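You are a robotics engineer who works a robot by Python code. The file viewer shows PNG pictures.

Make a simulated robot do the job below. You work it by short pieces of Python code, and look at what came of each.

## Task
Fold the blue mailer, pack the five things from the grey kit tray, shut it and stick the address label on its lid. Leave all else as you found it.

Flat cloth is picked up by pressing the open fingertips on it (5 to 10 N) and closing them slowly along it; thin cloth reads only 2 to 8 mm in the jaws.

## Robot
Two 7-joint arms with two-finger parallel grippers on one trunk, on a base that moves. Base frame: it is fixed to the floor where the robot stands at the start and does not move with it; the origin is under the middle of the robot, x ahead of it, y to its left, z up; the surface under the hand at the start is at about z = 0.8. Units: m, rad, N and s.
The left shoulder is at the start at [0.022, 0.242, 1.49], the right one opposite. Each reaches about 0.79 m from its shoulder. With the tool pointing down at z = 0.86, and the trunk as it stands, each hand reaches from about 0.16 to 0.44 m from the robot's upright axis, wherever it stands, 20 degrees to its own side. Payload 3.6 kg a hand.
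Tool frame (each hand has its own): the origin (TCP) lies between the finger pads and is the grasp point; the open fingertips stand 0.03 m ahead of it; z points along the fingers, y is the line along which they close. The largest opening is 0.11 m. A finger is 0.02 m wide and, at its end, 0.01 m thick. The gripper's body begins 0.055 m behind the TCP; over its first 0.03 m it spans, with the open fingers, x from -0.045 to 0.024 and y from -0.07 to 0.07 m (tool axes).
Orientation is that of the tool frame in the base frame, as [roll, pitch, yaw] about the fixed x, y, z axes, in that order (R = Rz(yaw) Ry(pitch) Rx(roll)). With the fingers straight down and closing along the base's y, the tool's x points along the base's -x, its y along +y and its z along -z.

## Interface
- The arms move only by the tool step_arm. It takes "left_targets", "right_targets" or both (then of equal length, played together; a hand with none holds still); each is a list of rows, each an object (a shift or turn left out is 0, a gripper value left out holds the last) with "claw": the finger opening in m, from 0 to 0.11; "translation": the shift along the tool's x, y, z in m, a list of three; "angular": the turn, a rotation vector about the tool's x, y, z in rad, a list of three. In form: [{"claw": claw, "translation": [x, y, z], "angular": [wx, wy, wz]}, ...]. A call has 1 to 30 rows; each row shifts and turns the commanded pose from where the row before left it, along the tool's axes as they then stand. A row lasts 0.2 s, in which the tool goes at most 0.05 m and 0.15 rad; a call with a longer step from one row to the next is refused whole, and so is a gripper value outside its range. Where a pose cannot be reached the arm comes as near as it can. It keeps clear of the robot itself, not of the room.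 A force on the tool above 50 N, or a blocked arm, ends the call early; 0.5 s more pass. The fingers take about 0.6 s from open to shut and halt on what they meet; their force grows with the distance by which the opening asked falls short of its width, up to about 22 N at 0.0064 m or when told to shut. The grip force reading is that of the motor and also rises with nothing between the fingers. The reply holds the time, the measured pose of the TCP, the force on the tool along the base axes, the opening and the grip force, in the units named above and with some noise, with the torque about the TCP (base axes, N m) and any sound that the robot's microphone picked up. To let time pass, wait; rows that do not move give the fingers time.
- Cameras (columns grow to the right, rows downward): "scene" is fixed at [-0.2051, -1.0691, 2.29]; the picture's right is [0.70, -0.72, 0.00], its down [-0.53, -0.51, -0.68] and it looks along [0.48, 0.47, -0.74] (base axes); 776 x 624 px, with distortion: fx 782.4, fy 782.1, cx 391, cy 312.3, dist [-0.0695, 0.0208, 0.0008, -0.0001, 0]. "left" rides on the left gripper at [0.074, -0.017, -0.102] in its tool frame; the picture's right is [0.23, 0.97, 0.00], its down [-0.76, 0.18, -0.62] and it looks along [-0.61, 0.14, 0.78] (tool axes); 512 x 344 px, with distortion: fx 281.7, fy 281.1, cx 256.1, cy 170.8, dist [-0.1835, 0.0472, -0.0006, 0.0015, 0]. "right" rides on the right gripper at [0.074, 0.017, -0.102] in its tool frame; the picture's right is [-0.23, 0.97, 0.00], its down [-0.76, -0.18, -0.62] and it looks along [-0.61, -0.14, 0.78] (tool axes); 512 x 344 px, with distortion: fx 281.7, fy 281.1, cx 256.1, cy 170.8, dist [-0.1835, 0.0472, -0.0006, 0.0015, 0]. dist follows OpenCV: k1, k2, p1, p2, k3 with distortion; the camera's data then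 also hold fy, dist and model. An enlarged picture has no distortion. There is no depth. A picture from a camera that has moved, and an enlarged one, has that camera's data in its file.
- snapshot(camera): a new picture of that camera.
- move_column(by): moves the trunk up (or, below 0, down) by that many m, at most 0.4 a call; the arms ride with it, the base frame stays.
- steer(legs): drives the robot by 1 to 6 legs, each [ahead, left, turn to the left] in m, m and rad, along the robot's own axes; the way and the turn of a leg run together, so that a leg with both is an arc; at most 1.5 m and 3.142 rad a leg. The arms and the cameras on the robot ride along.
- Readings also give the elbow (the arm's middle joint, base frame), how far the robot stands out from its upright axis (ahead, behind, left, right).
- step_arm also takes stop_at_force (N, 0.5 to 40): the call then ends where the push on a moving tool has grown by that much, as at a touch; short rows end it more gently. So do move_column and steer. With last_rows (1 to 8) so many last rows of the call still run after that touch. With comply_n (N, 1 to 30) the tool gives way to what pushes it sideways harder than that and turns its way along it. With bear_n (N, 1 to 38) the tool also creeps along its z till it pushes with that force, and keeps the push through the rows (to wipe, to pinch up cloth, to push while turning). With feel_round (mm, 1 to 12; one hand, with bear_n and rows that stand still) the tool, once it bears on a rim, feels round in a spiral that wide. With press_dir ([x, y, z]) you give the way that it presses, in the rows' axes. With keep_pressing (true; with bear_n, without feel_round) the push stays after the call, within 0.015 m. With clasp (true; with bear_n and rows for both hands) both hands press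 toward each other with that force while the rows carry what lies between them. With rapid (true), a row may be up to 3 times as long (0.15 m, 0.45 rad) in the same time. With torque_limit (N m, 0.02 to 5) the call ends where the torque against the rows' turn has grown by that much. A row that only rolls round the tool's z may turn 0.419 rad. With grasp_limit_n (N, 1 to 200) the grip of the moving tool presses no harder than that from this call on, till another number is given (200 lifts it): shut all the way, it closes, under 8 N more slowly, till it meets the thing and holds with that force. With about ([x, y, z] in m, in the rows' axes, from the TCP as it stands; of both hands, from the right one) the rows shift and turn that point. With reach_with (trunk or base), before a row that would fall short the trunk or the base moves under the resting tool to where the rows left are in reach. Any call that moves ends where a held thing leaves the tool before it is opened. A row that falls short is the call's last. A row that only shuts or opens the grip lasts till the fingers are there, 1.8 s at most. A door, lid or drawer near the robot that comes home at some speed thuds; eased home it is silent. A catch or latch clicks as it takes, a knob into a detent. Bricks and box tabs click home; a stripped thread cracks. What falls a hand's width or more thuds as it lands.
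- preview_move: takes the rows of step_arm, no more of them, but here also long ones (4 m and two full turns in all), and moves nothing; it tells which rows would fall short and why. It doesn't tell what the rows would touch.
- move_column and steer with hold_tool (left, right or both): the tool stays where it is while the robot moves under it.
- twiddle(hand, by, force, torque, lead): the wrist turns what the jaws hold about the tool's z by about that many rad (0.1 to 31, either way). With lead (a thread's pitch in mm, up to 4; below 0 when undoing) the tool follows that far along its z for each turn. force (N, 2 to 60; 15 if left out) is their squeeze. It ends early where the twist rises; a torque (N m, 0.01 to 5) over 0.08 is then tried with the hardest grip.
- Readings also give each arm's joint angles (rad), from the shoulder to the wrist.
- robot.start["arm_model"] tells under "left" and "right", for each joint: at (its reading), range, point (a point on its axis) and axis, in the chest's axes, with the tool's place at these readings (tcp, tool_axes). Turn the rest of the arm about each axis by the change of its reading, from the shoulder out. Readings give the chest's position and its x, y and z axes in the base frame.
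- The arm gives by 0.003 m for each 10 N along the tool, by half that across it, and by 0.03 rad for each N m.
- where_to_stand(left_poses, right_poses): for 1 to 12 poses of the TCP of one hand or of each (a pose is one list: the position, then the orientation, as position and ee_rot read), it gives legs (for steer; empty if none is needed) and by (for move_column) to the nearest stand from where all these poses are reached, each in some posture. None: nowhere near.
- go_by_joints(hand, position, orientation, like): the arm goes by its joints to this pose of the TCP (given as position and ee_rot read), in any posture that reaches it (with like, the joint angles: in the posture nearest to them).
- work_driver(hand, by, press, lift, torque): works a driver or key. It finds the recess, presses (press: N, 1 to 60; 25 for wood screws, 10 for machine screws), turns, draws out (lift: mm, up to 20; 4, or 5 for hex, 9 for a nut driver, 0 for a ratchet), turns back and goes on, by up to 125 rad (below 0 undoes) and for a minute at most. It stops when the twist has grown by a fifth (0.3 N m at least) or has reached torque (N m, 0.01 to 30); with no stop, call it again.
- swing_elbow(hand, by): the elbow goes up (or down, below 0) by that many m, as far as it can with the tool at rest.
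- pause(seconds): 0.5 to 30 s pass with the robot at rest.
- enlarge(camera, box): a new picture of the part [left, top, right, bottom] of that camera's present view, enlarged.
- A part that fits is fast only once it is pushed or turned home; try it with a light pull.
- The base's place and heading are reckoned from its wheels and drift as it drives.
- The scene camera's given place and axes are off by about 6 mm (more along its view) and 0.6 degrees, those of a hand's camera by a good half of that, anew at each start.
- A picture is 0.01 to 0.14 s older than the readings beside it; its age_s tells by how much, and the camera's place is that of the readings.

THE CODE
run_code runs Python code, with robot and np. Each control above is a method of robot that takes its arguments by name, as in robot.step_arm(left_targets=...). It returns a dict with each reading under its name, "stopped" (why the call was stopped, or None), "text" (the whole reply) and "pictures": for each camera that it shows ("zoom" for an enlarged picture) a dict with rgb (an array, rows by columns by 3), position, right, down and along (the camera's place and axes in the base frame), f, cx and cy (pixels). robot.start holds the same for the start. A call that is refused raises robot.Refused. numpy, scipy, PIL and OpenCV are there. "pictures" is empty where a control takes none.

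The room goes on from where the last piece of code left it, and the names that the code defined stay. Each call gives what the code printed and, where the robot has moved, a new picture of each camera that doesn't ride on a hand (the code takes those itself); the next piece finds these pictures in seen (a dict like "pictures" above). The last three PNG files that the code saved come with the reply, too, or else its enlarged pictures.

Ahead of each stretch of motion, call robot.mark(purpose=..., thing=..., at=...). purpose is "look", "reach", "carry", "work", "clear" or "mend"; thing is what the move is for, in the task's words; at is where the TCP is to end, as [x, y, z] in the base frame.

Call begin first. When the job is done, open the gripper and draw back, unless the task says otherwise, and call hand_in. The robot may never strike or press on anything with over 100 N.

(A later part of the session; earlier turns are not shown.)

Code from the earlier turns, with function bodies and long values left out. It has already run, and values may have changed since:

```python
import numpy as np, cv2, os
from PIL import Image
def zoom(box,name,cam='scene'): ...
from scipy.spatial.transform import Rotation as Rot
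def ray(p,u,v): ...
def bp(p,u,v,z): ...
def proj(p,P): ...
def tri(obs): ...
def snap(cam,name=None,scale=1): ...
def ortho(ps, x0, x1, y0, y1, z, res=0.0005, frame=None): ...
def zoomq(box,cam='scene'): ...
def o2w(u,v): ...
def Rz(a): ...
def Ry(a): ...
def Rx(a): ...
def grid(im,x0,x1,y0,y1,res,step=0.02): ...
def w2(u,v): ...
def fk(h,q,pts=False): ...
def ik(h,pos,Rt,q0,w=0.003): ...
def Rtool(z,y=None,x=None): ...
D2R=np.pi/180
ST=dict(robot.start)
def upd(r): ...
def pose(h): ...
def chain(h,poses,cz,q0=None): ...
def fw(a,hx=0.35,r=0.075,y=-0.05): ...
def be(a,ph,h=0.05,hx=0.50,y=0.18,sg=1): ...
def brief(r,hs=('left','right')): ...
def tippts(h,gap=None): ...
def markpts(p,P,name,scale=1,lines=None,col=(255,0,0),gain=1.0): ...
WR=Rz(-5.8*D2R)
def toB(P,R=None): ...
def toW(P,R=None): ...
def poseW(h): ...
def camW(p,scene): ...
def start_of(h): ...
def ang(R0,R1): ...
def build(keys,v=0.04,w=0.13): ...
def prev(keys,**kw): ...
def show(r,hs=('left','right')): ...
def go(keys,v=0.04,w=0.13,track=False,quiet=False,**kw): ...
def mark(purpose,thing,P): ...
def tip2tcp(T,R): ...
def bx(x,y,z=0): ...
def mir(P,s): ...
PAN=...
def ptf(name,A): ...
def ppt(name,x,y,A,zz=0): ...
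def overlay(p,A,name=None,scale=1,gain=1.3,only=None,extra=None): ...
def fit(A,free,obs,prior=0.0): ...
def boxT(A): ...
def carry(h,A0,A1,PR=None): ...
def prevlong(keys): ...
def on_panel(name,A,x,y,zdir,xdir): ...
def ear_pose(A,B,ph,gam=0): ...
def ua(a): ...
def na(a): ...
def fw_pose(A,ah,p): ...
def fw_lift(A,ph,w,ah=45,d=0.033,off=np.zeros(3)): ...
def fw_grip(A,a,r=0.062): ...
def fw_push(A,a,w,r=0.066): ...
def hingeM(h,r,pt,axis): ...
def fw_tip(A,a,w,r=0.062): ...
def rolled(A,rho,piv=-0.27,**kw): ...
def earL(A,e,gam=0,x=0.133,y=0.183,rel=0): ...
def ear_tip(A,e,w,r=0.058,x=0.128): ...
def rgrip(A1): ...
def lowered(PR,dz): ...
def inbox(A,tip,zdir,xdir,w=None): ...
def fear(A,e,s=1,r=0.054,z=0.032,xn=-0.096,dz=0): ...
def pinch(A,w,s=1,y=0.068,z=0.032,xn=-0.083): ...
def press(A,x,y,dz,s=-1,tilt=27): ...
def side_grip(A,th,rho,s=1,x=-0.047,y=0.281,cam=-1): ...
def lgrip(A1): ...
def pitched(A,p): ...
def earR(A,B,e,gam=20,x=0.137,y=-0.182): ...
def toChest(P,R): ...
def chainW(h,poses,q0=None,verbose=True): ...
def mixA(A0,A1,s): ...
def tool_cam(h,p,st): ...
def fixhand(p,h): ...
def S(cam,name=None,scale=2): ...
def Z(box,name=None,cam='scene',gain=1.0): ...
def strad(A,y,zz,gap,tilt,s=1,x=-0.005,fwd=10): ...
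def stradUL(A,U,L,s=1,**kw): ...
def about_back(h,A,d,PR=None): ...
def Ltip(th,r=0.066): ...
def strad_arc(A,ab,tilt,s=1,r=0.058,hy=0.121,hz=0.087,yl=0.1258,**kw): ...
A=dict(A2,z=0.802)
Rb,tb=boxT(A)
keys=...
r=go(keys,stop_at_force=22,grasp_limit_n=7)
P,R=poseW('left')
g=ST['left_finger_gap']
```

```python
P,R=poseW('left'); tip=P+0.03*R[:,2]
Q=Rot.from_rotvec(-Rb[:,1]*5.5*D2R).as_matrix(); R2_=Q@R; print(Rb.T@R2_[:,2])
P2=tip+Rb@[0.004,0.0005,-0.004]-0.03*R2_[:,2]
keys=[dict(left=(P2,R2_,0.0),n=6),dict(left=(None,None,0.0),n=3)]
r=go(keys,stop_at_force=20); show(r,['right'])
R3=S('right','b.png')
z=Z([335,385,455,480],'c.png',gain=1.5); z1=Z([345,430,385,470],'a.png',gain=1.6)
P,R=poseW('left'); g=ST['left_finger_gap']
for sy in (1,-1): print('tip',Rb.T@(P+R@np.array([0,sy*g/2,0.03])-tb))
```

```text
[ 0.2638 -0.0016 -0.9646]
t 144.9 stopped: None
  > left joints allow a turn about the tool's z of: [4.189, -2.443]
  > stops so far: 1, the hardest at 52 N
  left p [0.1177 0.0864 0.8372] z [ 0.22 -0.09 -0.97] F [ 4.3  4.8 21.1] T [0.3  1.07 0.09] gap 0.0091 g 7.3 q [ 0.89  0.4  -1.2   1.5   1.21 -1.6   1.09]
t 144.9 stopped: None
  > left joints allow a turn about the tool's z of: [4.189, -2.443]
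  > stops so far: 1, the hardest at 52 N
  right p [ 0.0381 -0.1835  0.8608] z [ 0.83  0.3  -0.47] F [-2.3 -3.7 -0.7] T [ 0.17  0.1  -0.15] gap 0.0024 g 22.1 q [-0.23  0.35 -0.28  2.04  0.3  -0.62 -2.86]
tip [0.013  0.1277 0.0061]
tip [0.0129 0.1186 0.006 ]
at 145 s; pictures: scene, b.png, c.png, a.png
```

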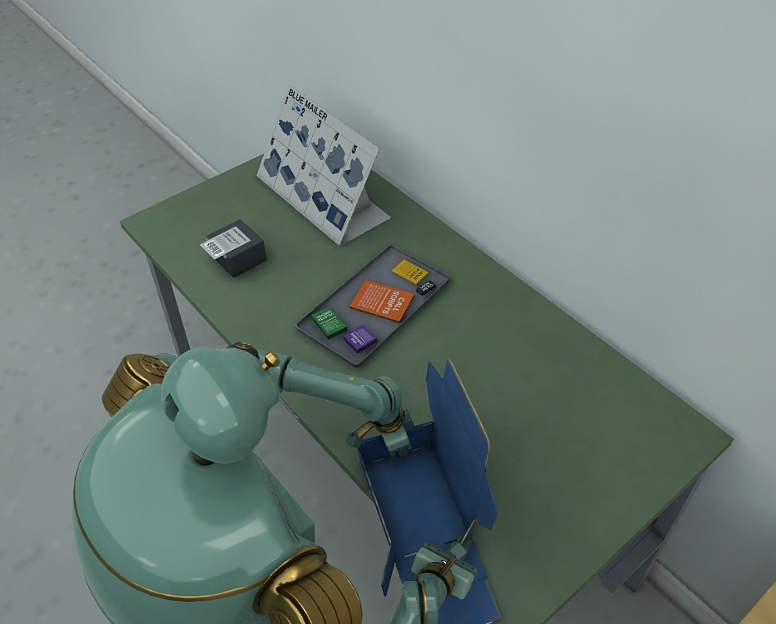

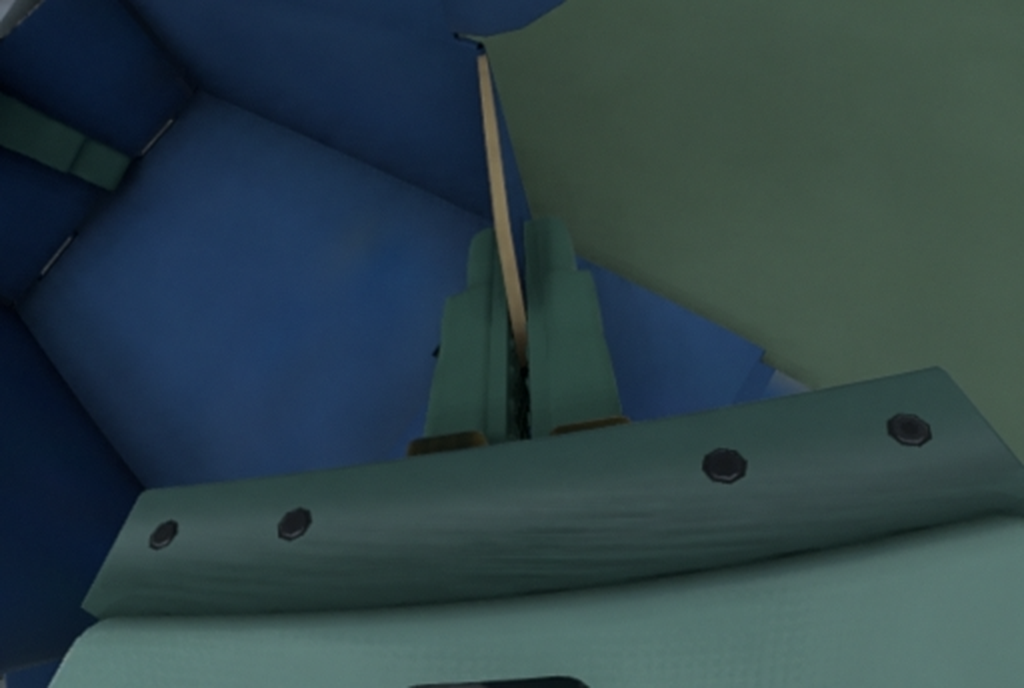

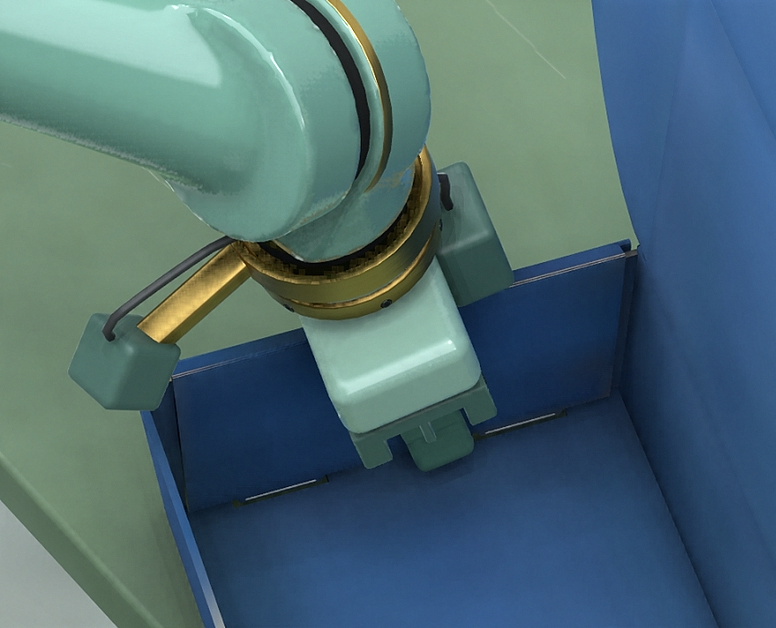

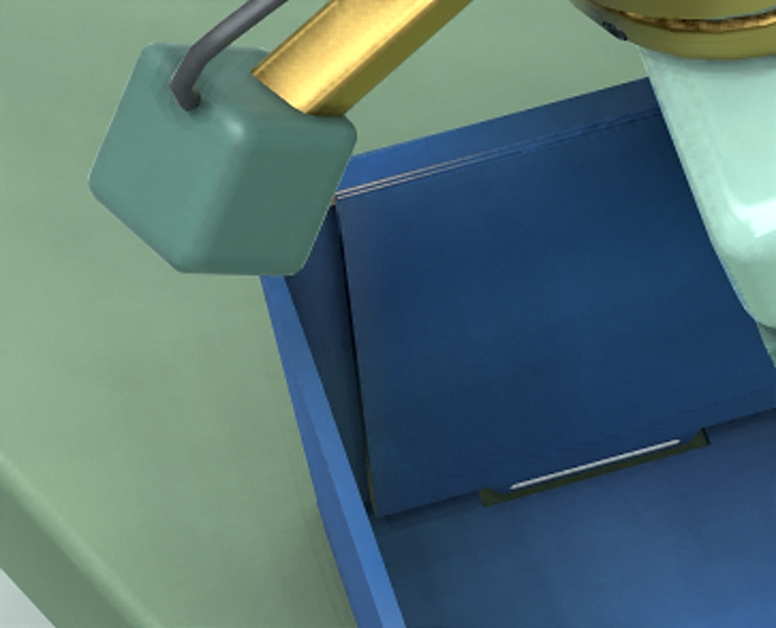

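```python
rows=[{'translation':(poseW('left')[1].T@np.array([0,0,-0.001])).tolist(),'claw':0.0} for _ in range(5)]+[{'claw':0.0}]*3
r=upd(robot.step_arm(left_targets=rows,stop_at_force=18)); show(r)
z=Z([335,385,455,480],'c.png',gain=1.5); z1=Z([365,440,430,470],'a.png',gain=1.8)
P,R=poseW('left'); g=ST['left_finger_gap']
for sy in (1,-1): print('tip',Rb.T@(P+R@np.array([0,sy*g/2,0.03])-tb))
```

```text
t 147.0 stopped: None
  > left joints allow a turn about the tool's z of: [4.189, -2.443]
  > stops so far: 1, the hardest at 52 N
  left p [0.1199 0.0872 0.8371] z [ 0.23 -0.09 -0.97] F [ 3.3  6.4 29.1] T [0.32 0.87 0.08] gap 0.0096 g 7.8 q [ 0.88  0.4  -1.2   1.51  1.19 -1.58  1.09]
  right p [ 0.0387 -0.1842  0.8618] z [ 0.83  0.3  -0.47] F [-0.5 -3.3  0.3] T [ 0.14  0.09 -0.17] gap 0.0024 g 22.1 q [-0.23  0.35 -0.28  2.04  0.3  -0.63 -2.86]
tip [0.0151 0.1295 0.006 ]
tip [0.0151 0.1199 0.006 ]
at 148 s; pictures: scene, c.png, a.png
```

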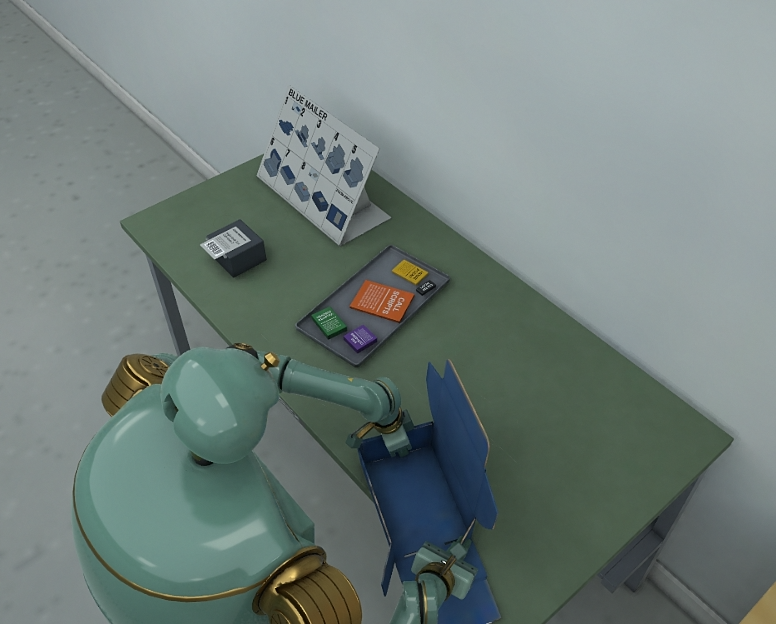

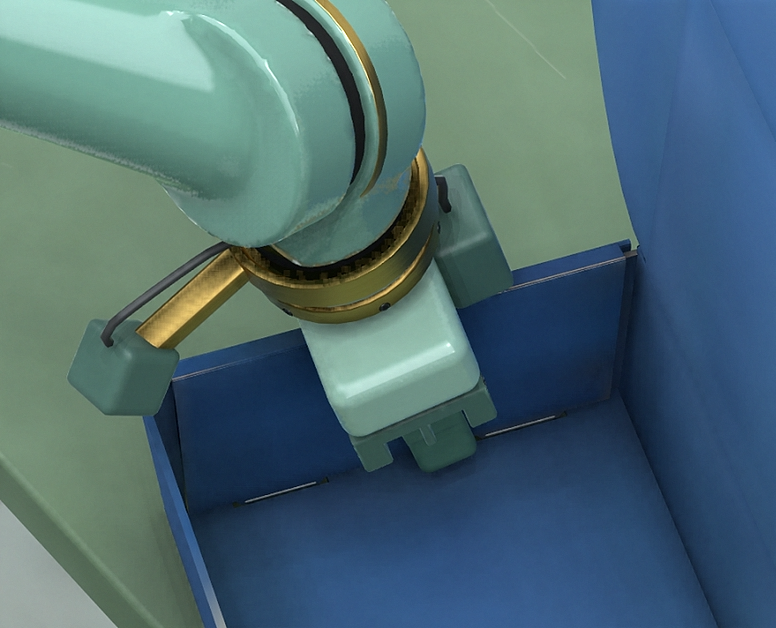

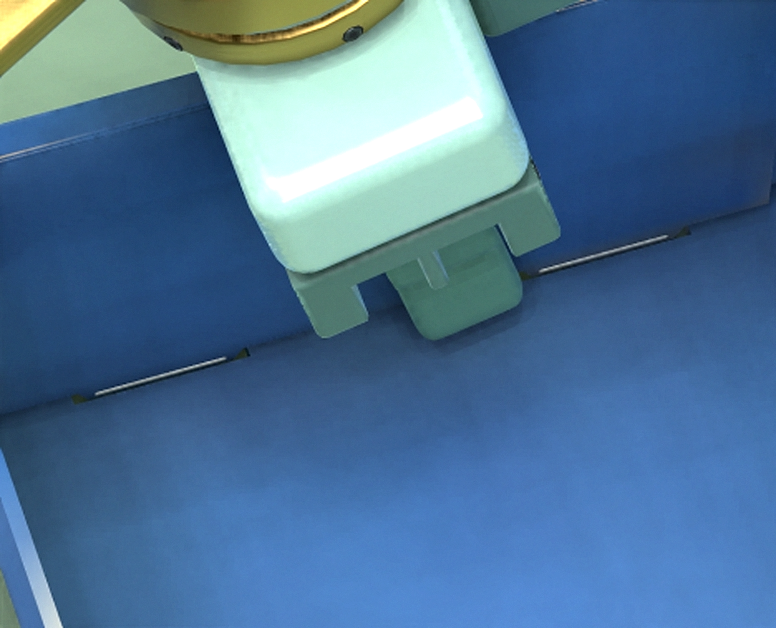

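```python
zr=Z([35,40,120,97],'a.png','right',gain=3.0); zr2=Z([0,100,85,157],'b.png','right',gain=3.0)
for nm in ('a.png','b.png'):
    im=Image.open(nm); im.resize((im.width*2,im.height*2),Image.BICUBIC).save(nm)
print(r['text'])
```

```text
time_s: 147.0
left_position: [0.4981, -0.4254, 0.8371]
left_ee_rot: [3.14, 0.251, 2.651]
left_wrist_force: [3.9, 6.0, 29.1]
left_mean force: [3.87, 5.88, 29.59]
left_torque: [0.41, 0.83, 0.08]
left_finger_gap: 0.0096
left_grasp_force: 7.8
left_joint angles: [0.883, 0.396, -1.203, 1.506, 1.189, -1.583, 1.093]
left_elbow: [0.3027, -0.1587, 1.0521]
right_position: [0.3899, -0.6872, 0.8618]
right_ee_rot: [-3.104, -1.084, 0.201]
right_wrist_force: [-0.8, -3.2, 0.3]
right_mean force: [-0.93, -3.49, -0.63]
right_torque: [0.15, 0.08, -0.17]
right_finger_gap: 0.0024
right_grasp_force: 22.1
right_joint angles: [-0.227, 0.353, -0.279, 2.037, 0.304, -0.627, -2.864]
right_elbow: [-0.0517, -0.8026, 0.9638]
left joints allow a turn about the tool's z of: [4.189, -2.443]
trunk travel left (down, up): [-0.369, 0.394]
robot x, y, heading: [-0.0028, -0.4625, -0.107]
stands out: [0.525, 0.275, 0.411, 0.408]
chest position: [0.029, -0.4689, 1.2555]
chest axes: [[0.9904, -0.1037, -0.0918], [0.1042, 0.9946, 0.0002], [0.0913, -0.0098, 0.9958]]
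stops so far: 1, the hardest at 52 N
at 148 s; pictures: a.png, b.png
```

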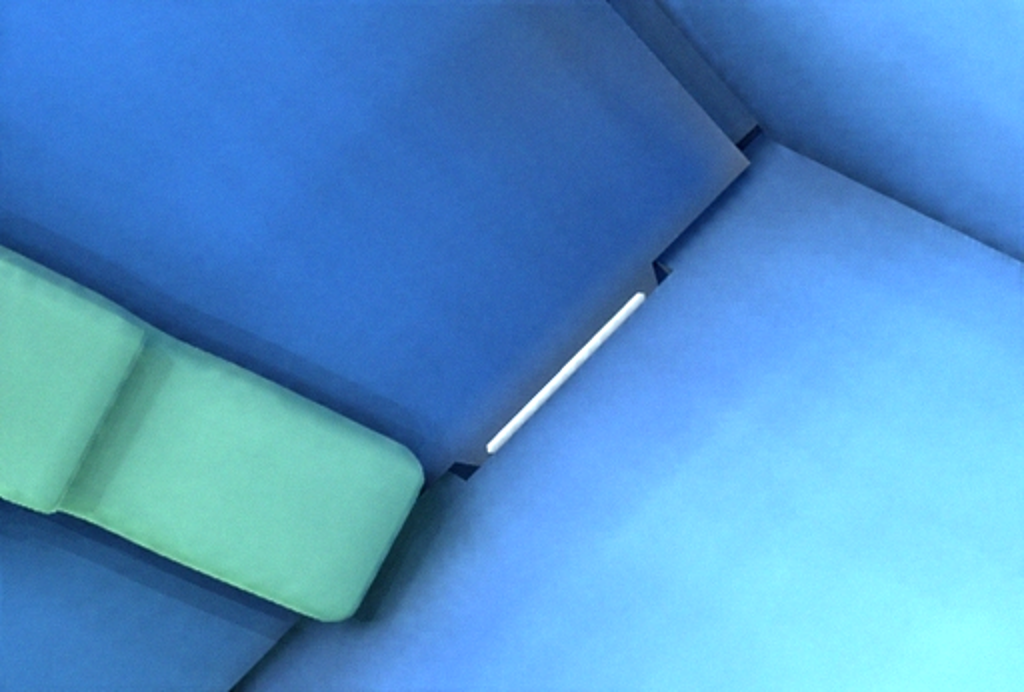

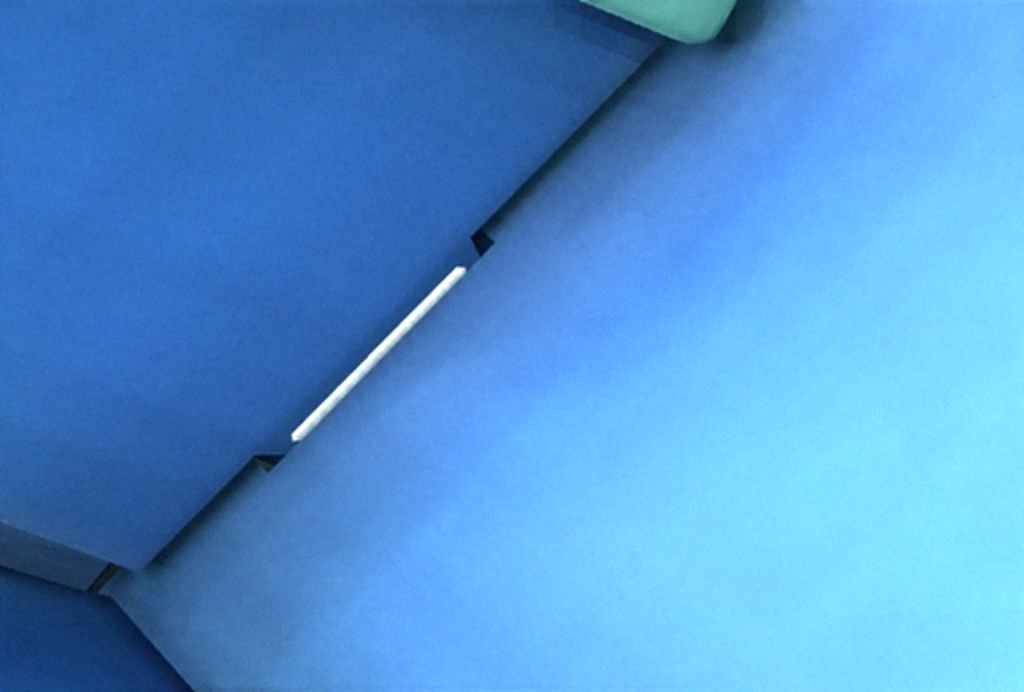

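```python
R=poseW('left')[1]
rows=[{'translation':(R.T@np.array([0,0,-0.0007])).tolist(),'angular':(R.T@(-Rb[:,1]*0.004)).tolist(),'claw':0.0} for _ in range(5)]+[{'claw':0.0}]*3
r=upd(robot.step_arm(left_targets=rows,stop_at_force=12)); show(r)
def big(nm,k=2):
    im=Image.open(nm); im.resize((im.width*k,im.height*k),Image.BICUBIC).save(nm)
zr=Z([35,40,120,97],'a.png','right',gain=3.0); zr2=Z([0,100,85,157],'b.png','right',gain=3.0); big('a.png'); big('b.png')
P,R=poseW('left'); g=ST['left_finger_gap']
for sy in (1,-1): print('tip',Rb.T@(P+R@np.array([0,sy*g/2,0.03])-tb))
```

```text
t 149.6 stopped: None
  > left joints allow a turn about the tool's z of: [4.363, -2.443]
  > stops so far: 1, the hardest at 52 N
  left p [0.1193 0.0862 0.8362] z [ 0.24 -0.1  -0.97] F [ 3.6  5.6 34.9] T [0.46 1.19 0.17] gap 0.0096 g 8.3 q [ 0.88  0.4  -1.2   1.51  1.17 -1.57  1.09]
  right p [ 0.0384 -0.1843  0.8619] z [ 0.83  0.3  -0.47] F [-1.  -3.  -1.1] T [ 0.11 -0.02 -0.11] gap 0.0024 g 22.5 q [-0.23  0.35 -0.28  2.04  0.3  -0.63 -2.86]
tip [0.0152 0.1284 0.0052]
tip [0.0151 0.1188 0.0052]
at 150 s; pictures: scene, a.png, b.png
```

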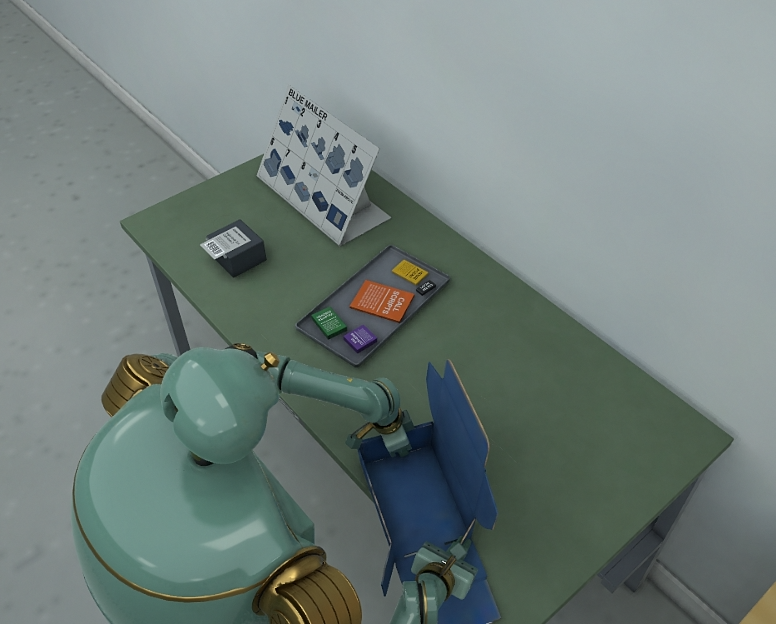

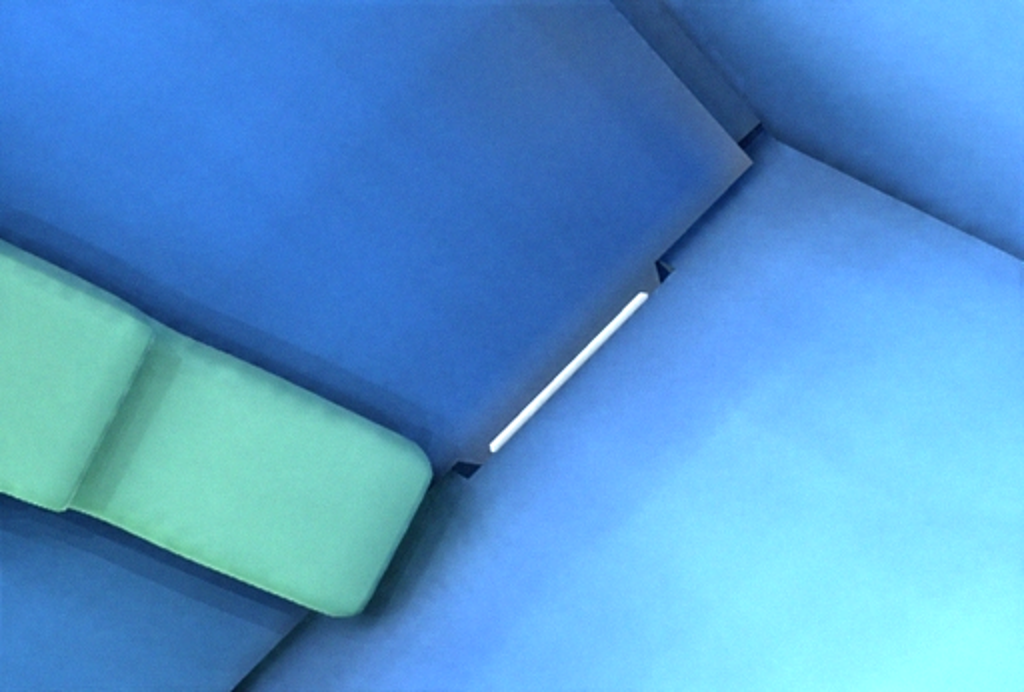

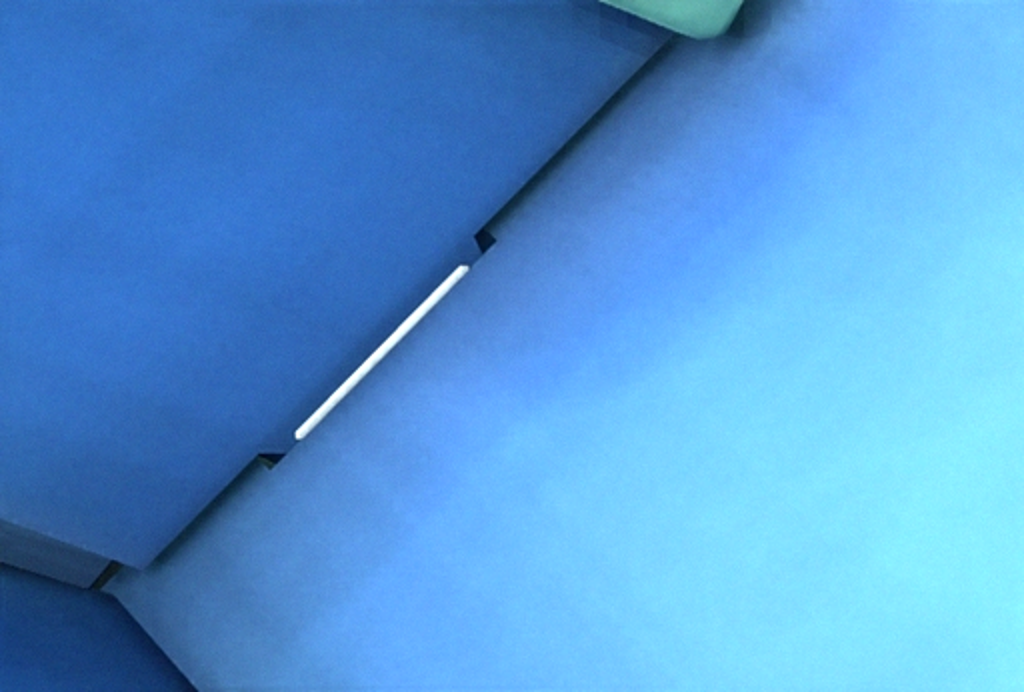

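```python
print([k for k in ST.keys()])
print({k:v for k,v in ST.items() if 'sound' in k or 'hear' in k or 'mic' in k})
print(r['text'][-600:])
# geometry of the tab against its slot, from the right camera
def pix(p,u,v,s=2): return ((u+.5)/s-.5,(v+.5)/s-.5)
Rb,tb=boxT(A)
def inb(P): return Rb.T@(P-tb)
def hit_plane(p,uv,n,d):
    o,rr=ray(p,*uv); o=inb(o); rr=Rb.T@rr; n=np.array(n,float); return o+rr*(d-o@n)/(rr@n)
s1=hit_plane(zr,pix(zr,676,270),(0,0,1),0); s2=hit_plane(zr,pix(zr,471,478),(0,0,1),0); print('slot inner corners',s1,s2)
yin=(s1[1]+s2[1])/2
for dy in (0.001,0.002,0.003):
    print(dy,'shoulder',hit_plane(zr,pix(zr,657,262),(0,1,0),yin+dy),hit_plane(zr,pix(zr,753,162),(0,1,0),yin+dy),'bar',hit_plane(zr,pix(zr,643,296),(0,1,0),yin+dy))
print('view',Rb.T@ray(zr,*pix(zr,600,350))[1])
```

```text
['stopped', 'text', 'time_s', 'left_position', 'left_ee_rot', 'left_wrist_force', 'left_torque', 'left_finger_gap', 'left_grasp_force', 'left_joint angles', 'left_elbow', 'right_position', 'right_ee_rot', 'right_wrist_force', 'right_torque', 'right_finger_gap', 'right_grasp_force', 'right_joint angles', 'right_elbow', 'trunk travel left (down, up)', 'robot x, y, heading', 'stands out', 'chest position', 'chest axes', 'pictures', 'arm_model', 'left hand out of reach, approached as far as the arm can', "left joints allow a turn about the tool's z of", "right joints allow a turn about the tool's z of", 'stopped in row 5 (left hand)', 'left_still pressing with', 'left_mean force', 'right_mean force', 'right_still pressing with', 'stops so far', 'stopped in row 14 (left hand)', 'stopped in row 12 (left hand)']
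{}
ean force: [-1.08, -3.28, -0.8]
right_torque: [0.11, -0.03, -0.11]
right_finger_gap: 0.0024
right_grasp_force: 22.5
right_joint angles: [-0.227, 0.353, -0.279, 2.039, 0.305, -0.627, -2.864]
right_elbow: [-0.0506, -0.8053, 0.9623]
left joints allow a turn about the tool's z of: [4.363, -2.443]
trunk travel left (down, up): [-0.369, 0.394]
robot x, y, heading: [-0.0028, -0.4625, -0.107]
stands out: [0.524, 0.275, 0.411, 0.409]
chest position: [0.0287, -0.4691, 1.2555]
chest axes: [[0.9904, -0.1037, -0.0916], [0.1042, 0.9946, 0.0004], [0.091, -0.0099, 0.9958]]
stops so far: 1, the hardest at 52 N
slot inner corners [0.0609 0.1153 0.    ] [0.0276 0.1158 0.    ]
0.001 shoulder [0.0603 0.1166 0.0013] [0.0766 0.1166 0.0014] bar [ 0.0563  0.1166 -0.0001]
0.002 shoulder [0.0605 0.1176 0.0008] [0.0769 0.1176 0.0009] bar [ 0.0564  0.1176 -0.0006]
0.003 shoulder [0.0606 0.1186 0.0003] [0.0771 0.1186 0.0004] bar [ 0.0566  0.1186 -0.0011]
view [ 0.1181  0.8773 -0.4653]
at 150 s; pictures: none, as the robot has not moved
```

```python
import inspect
print(A)
p=S('scene','s.png')
```

```text
{'x': 0.06603366101049586, 'y': -0.02552486922501218, 'z': 0.802, 'yaw': -22.032524868491148, 'F': 81.57489010672032, 'eFL': 90.43751005130765, 'eFR': -31.792097147512937, 'eBL': 88.48823786961616, 'sL': 29.048989428016675, 'iL': 112.4892412897356, 'oL': 89.16388326519272, 'pitch': 0, 'roll': 0, 'B': 87.86128826671398, 'eBR': 42}
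at 150 s; pictures: s.png
```

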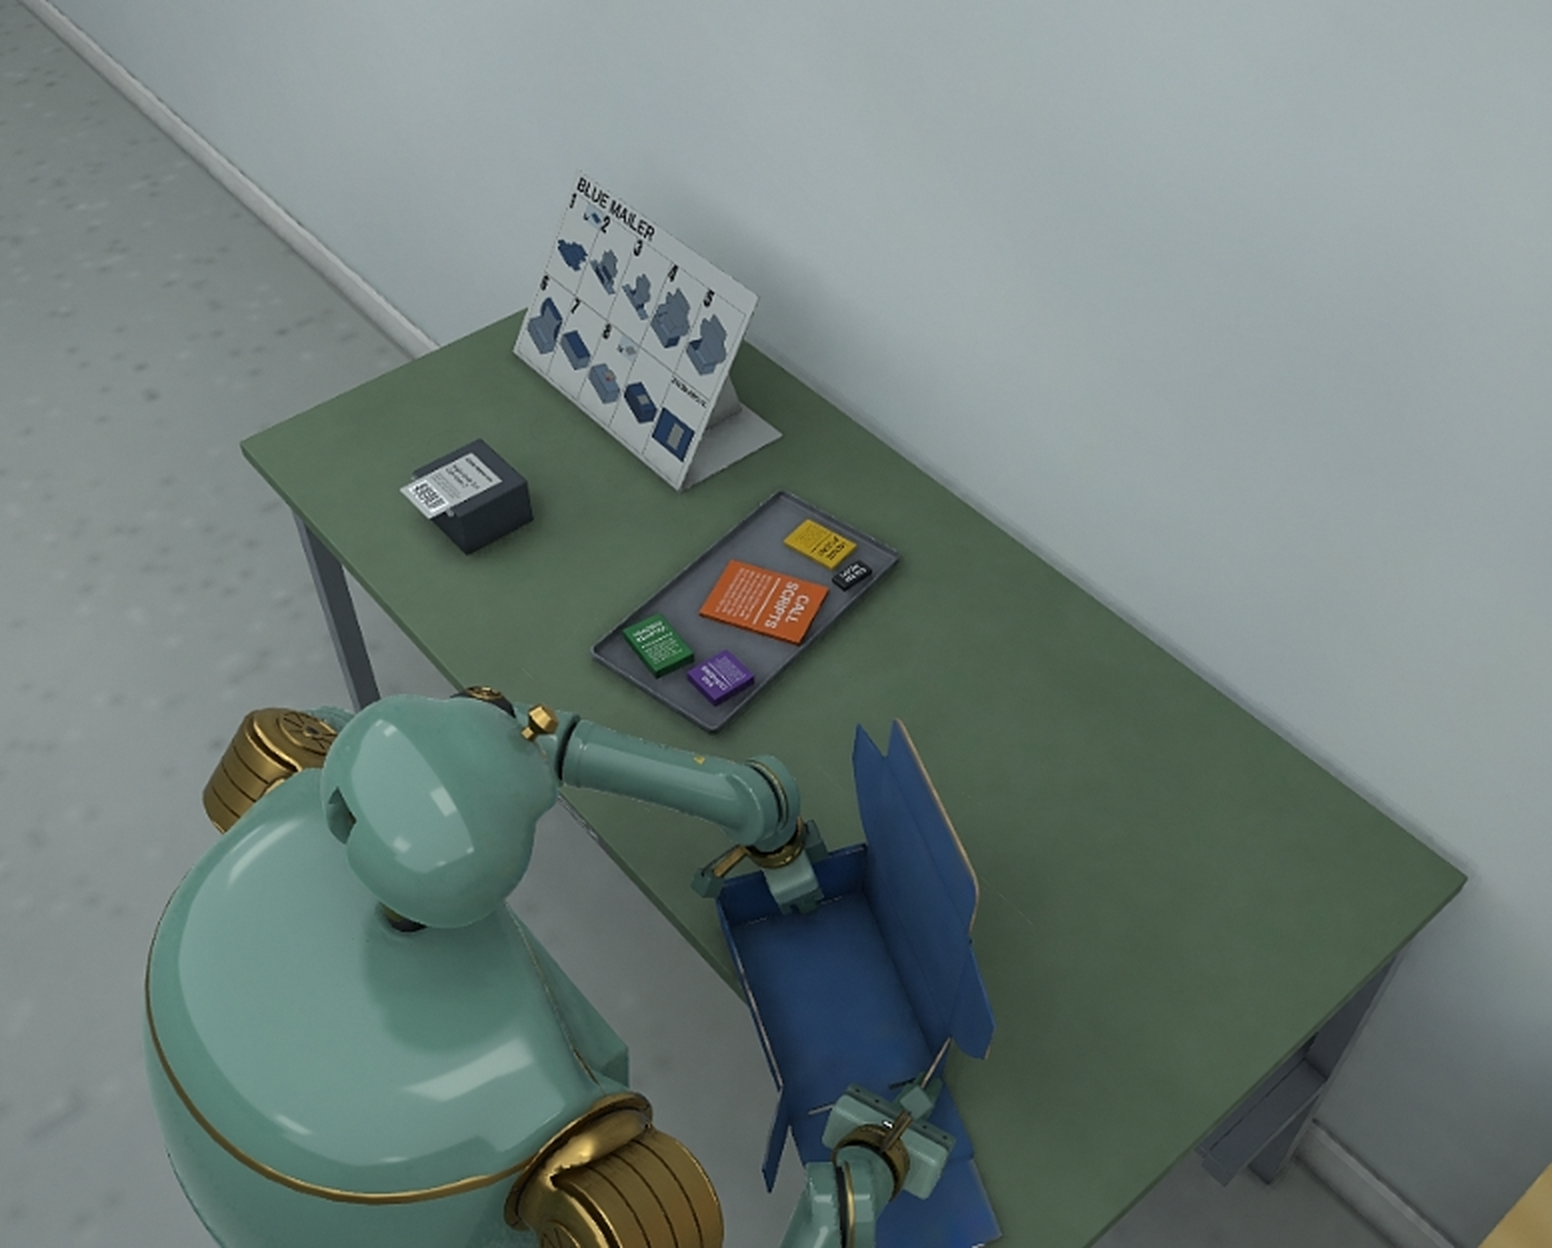

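```python
p=S('left','l.png'); q=S('right','r.png'); z=Z([340,400,460,490],'z.png',gain=1.8)
print(ST['text'])
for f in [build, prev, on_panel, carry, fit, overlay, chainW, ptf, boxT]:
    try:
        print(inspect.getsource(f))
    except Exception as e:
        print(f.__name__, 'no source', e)
print(PAN)
```

```text
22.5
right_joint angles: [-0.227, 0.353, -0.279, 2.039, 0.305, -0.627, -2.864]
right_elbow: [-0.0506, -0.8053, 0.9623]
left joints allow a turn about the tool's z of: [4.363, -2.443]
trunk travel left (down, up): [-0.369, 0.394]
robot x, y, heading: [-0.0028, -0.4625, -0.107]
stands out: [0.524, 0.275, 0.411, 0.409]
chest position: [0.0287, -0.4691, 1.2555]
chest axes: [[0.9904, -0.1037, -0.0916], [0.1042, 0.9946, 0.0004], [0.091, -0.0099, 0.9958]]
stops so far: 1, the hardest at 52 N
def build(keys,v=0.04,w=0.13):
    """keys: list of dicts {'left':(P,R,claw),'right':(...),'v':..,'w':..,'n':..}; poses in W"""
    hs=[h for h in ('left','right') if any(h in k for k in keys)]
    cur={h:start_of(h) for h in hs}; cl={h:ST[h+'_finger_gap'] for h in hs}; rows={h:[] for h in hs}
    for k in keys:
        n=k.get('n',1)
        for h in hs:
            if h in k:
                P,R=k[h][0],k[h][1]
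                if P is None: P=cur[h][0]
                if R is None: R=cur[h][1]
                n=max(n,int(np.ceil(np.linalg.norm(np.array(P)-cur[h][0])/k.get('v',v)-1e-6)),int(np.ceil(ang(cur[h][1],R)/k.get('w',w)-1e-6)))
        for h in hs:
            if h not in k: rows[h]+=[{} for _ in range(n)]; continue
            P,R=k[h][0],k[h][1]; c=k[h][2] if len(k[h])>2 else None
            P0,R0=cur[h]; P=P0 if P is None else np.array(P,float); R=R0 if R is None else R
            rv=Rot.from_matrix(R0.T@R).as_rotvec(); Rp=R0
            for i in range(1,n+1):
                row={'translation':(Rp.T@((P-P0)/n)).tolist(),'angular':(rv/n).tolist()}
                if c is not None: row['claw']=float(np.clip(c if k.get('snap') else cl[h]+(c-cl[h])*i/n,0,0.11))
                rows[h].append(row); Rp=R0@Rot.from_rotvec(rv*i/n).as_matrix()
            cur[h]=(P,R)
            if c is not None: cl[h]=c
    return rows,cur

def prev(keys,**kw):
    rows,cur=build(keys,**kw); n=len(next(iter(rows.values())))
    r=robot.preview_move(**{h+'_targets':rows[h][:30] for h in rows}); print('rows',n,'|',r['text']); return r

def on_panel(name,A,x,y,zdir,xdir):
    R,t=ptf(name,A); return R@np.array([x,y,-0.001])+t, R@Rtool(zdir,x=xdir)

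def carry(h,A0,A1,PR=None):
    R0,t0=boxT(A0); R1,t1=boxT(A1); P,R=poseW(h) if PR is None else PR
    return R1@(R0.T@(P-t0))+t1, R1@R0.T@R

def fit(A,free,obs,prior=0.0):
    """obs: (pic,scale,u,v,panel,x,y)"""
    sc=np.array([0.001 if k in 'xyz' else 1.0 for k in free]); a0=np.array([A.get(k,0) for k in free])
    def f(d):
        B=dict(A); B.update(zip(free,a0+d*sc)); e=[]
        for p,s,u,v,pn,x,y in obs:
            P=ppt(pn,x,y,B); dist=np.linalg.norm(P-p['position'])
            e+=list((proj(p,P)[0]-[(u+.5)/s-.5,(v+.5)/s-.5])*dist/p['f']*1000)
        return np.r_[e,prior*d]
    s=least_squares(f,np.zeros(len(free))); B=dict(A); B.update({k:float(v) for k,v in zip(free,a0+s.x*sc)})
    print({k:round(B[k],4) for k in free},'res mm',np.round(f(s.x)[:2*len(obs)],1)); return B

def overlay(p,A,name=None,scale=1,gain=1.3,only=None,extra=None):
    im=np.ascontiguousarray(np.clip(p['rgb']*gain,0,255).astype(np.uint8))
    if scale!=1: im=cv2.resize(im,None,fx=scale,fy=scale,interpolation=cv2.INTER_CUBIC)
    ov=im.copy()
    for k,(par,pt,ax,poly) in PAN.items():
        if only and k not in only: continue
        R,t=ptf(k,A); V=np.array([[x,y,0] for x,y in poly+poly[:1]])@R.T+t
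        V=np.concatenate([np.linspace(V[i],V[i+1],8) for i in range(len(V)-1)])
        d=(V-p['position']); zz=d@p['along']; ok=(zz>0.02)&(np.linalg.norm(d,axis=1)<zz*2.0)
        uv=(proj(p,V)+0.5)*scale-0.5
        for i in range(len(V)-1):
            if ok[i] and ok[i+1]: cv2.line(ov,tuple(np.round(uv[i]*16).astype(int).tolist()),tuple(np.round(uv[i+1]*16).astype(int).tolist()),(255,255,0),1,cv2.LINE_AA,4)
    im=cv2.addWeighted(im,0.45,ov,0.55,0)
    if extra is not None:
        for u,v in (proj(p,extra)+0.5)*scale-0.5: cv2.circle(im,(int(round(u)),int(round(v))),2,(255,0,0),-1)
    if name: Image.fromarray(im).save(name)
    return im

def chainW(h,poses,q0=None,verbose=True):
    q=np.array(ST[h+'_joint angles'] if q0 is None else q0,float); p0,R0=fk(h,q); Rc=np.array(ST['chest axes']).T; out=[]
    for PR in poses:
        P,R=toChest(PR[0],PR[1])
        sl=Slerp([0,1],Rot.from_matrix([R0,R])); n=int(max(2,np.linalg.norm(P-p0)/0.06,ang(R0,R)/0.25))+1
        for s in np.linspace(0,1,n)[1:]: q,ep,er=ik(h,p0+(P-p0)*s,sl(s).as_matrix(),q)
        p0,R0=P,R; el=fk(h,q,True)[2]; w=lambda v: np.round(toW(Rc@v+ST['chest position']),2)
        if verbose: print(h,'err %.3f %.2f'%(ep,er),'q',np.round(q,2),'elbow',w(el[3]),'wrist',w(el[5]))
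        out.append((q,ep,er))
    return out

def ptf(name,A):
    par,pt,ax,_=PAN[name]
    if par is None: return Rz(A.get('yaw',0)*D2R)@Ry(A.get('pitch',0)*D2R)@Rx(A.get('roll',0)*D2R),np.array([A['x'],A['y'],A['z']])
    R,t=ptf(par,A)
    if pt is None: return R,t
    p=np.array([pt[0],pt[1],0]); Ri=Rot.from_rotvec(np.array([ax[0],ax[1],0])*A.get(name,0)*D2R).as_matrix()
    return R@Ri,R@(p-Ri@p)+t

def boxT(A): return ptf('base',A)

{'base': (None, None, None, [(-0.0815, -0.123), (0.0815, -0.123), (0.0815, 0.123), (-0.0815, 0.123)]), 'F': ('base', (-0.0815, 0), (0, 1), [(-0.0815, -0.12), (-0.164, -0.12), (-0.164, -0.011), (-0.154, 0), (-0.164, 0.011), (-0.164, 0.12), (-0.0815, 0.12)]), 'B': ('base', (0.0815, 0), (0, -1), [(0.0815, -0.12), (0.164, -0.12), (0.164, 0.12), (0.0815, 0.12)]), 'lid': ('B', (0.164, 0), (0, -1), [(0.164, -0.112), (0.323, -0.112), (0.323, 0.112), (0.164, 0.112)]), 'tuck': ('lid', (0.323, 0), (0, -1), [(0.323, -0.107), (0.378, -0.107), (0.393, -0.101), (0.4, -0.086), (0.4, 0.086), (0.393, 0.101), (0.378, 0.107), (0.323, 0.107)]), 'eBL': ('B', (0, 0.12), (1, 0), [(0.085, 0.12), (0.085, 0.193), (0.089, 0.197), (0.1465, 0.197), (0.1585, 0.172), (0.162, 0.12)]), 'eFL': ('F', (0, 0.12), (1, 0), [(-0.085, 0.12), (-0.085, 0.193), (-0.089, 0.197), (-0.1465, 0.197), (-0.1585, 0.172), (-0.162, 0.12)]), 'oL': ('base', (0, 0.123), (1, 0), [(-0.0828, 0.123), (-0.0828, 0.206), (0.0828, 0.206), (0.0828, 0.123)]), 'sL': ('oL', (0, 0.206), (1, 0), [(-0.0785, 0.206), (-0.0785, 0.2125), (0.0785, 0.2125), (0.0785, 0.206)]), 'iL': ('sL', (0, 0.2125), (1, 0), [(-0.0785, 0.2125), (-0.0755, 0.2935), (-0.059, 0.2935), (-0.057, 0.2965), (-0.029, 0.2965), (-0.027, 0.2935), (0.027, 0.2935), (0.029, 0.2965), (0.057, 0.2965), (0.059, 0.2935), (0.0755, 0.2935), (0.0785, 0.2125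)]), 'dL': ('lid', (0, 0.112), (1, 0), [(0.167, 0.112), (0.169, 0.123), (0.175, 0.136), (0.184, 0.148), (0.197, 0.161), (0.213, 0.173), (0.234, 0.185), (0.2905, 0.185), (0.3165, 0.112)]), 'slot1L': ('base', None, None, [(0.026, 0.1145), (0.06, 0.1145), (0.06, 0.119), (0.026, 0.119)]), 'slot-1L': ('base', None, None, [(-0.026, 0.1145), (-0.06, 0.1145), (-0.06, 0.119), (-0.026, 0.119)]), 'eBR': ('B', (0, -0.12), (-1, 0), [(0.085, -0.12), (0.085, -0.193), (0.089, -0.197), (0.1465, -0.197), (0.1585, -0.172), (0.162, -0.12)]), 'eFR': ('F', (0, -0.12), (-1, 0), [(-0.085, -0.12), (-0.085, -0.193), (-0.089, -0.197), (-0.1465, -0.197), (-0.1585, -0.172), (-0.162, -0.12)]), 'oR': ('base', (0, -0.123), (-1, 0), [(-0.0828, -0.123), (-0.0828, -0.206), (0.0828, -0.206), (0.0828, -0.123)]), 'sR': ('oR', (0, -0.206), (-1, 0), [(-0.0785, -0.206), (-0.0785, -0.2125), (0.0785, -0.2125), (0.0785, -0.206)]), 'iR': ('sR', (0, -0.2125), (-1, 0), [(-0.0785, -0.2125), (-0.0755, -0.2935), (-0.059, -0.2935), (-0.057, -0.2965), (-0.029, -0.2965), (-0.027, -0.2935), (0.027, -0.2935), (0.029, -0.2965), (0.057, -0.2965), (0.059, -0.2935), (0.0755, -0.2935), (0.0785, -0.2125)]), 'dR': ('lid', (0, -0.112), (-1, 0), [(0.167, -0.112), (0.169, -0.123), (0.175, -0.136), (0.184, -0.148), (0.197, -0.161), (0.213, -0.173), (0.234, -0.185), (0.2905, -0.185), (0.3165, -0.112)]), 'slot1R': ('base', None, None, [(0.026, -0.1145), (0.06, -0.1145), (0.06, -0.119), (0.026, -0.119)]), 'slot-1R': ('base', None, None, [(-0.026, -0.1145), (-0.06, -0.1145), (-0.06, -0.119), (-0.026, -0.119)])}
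at 150 s; pictures: l.png, r.png, z.png
```

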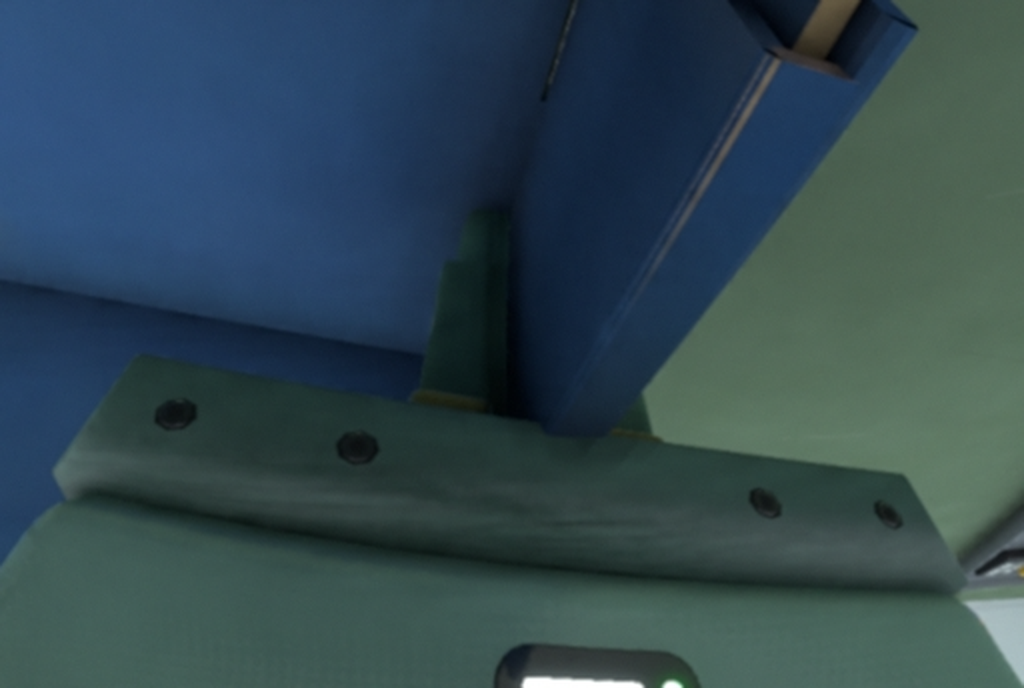

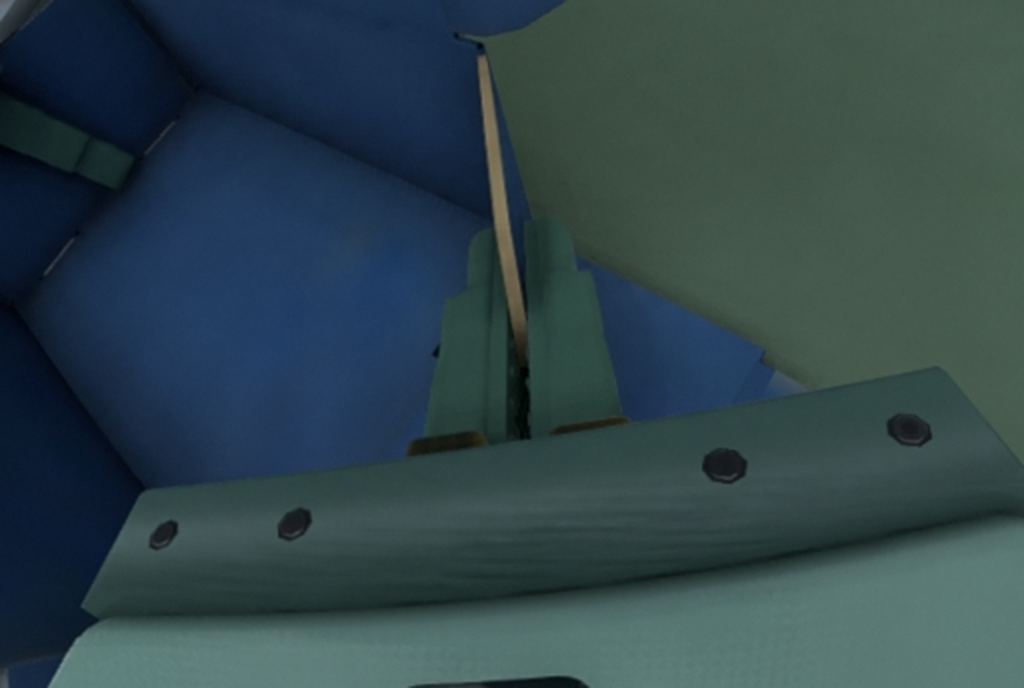

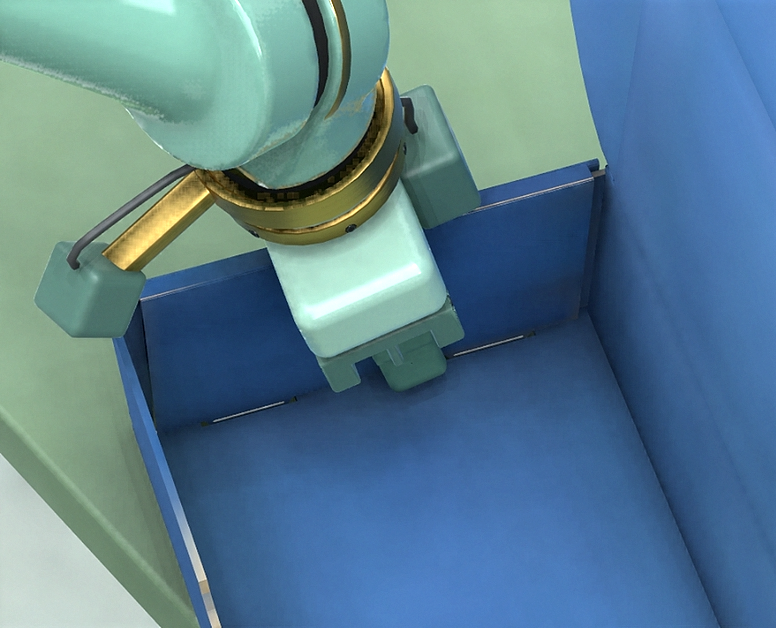

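```python
z1=Z([10,45,110,150],'z1.png',cam='right',gain=2.2)
z2=Z([245,0,325,60],'z2.png',cam='left',gain=2.5)
z3=Z([365,440,430,480],'z3.png',gain=2.2)
```

```text
at 150 s; pictures: z1.png, z2.png, z3.png
```

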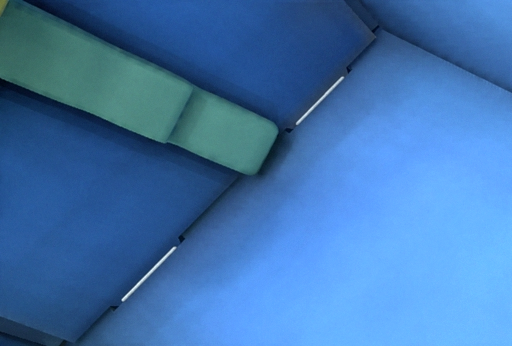

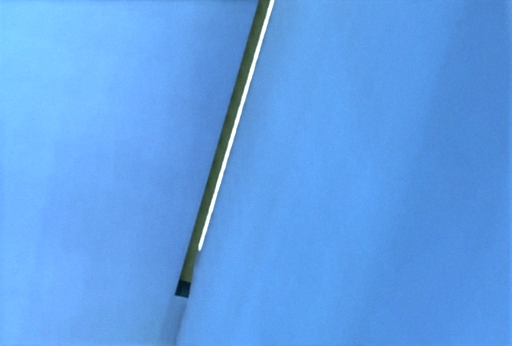

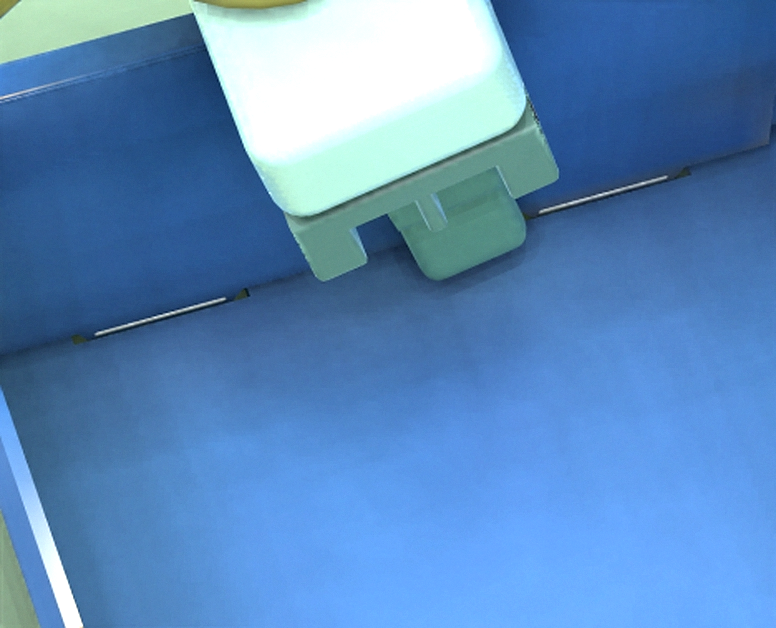

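```python
LOG=[]
def upd(r):
    LOG.append(r['text'])
    for k,v in r.items():
        if k!='pictures': ST[k]=v
    known=('time_s','left_','right_','trunk','robot x','stands','chest','left joints','right joints','stops so far')
    for l in r['text'].split('\n'):
        if l and not l.startswith(known): print('  >>',l)
    return r
def show(r,hs=('left','right')):
    print('t',r.get('time_s'),'stopped:',r.get('stopped'))
    for h in hs:
        P,R=poseW(h); print(' ',h,'p',P,'z',np.round(R[:,2],2),'F',np.round(np.array(r[h+'_wrist_force'])@WR,1),'T',np.round(np.array(r[h+'_torque'])@WR,2),'gap',r[h+'_finger_gap'],'g',r[h+'_grasp_force'],'q',np.round(r[h+'_joint angles'],2))
mark('work','left inner wall of the mailer',poseW('left')[0])
r=upd(robot.step_arm(left_targets=[{'claw':0.0},{},{}],grasp_limit_n=200)); show(r)
z1=Z([10,45,110,150],'z1.png',cam='right',gain=2.2)
z2=Z([245,0,325,60],'z2.png',cam='left',gain=2.5)
```

```text
t 150.7 stopped: None
  left p [0.1193 0.0862 0.8361] z [ 0.24 -0.1  -0.97] F [ 5.8  6.6 34.9] T [0.43 1.76 0.02] gap 0.0093 g 22.3 q [ 0.88  0.4  -1.2   1.51  1.17 -1.57  1.09]
  right p [ 0.0383 -0.1843  0.8619] z [ 0.83  0.3  -0.47] F [-1.3 -3.6 -1.2] T [ 0.18 -0.11 -0.21] gap 0.0024 g 22.5 q [-0.23  0.35 -0.28  2.04  0.3  -0.63 -2.86]
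at 151 s; pictures: scene, z1.png, z2.png
```

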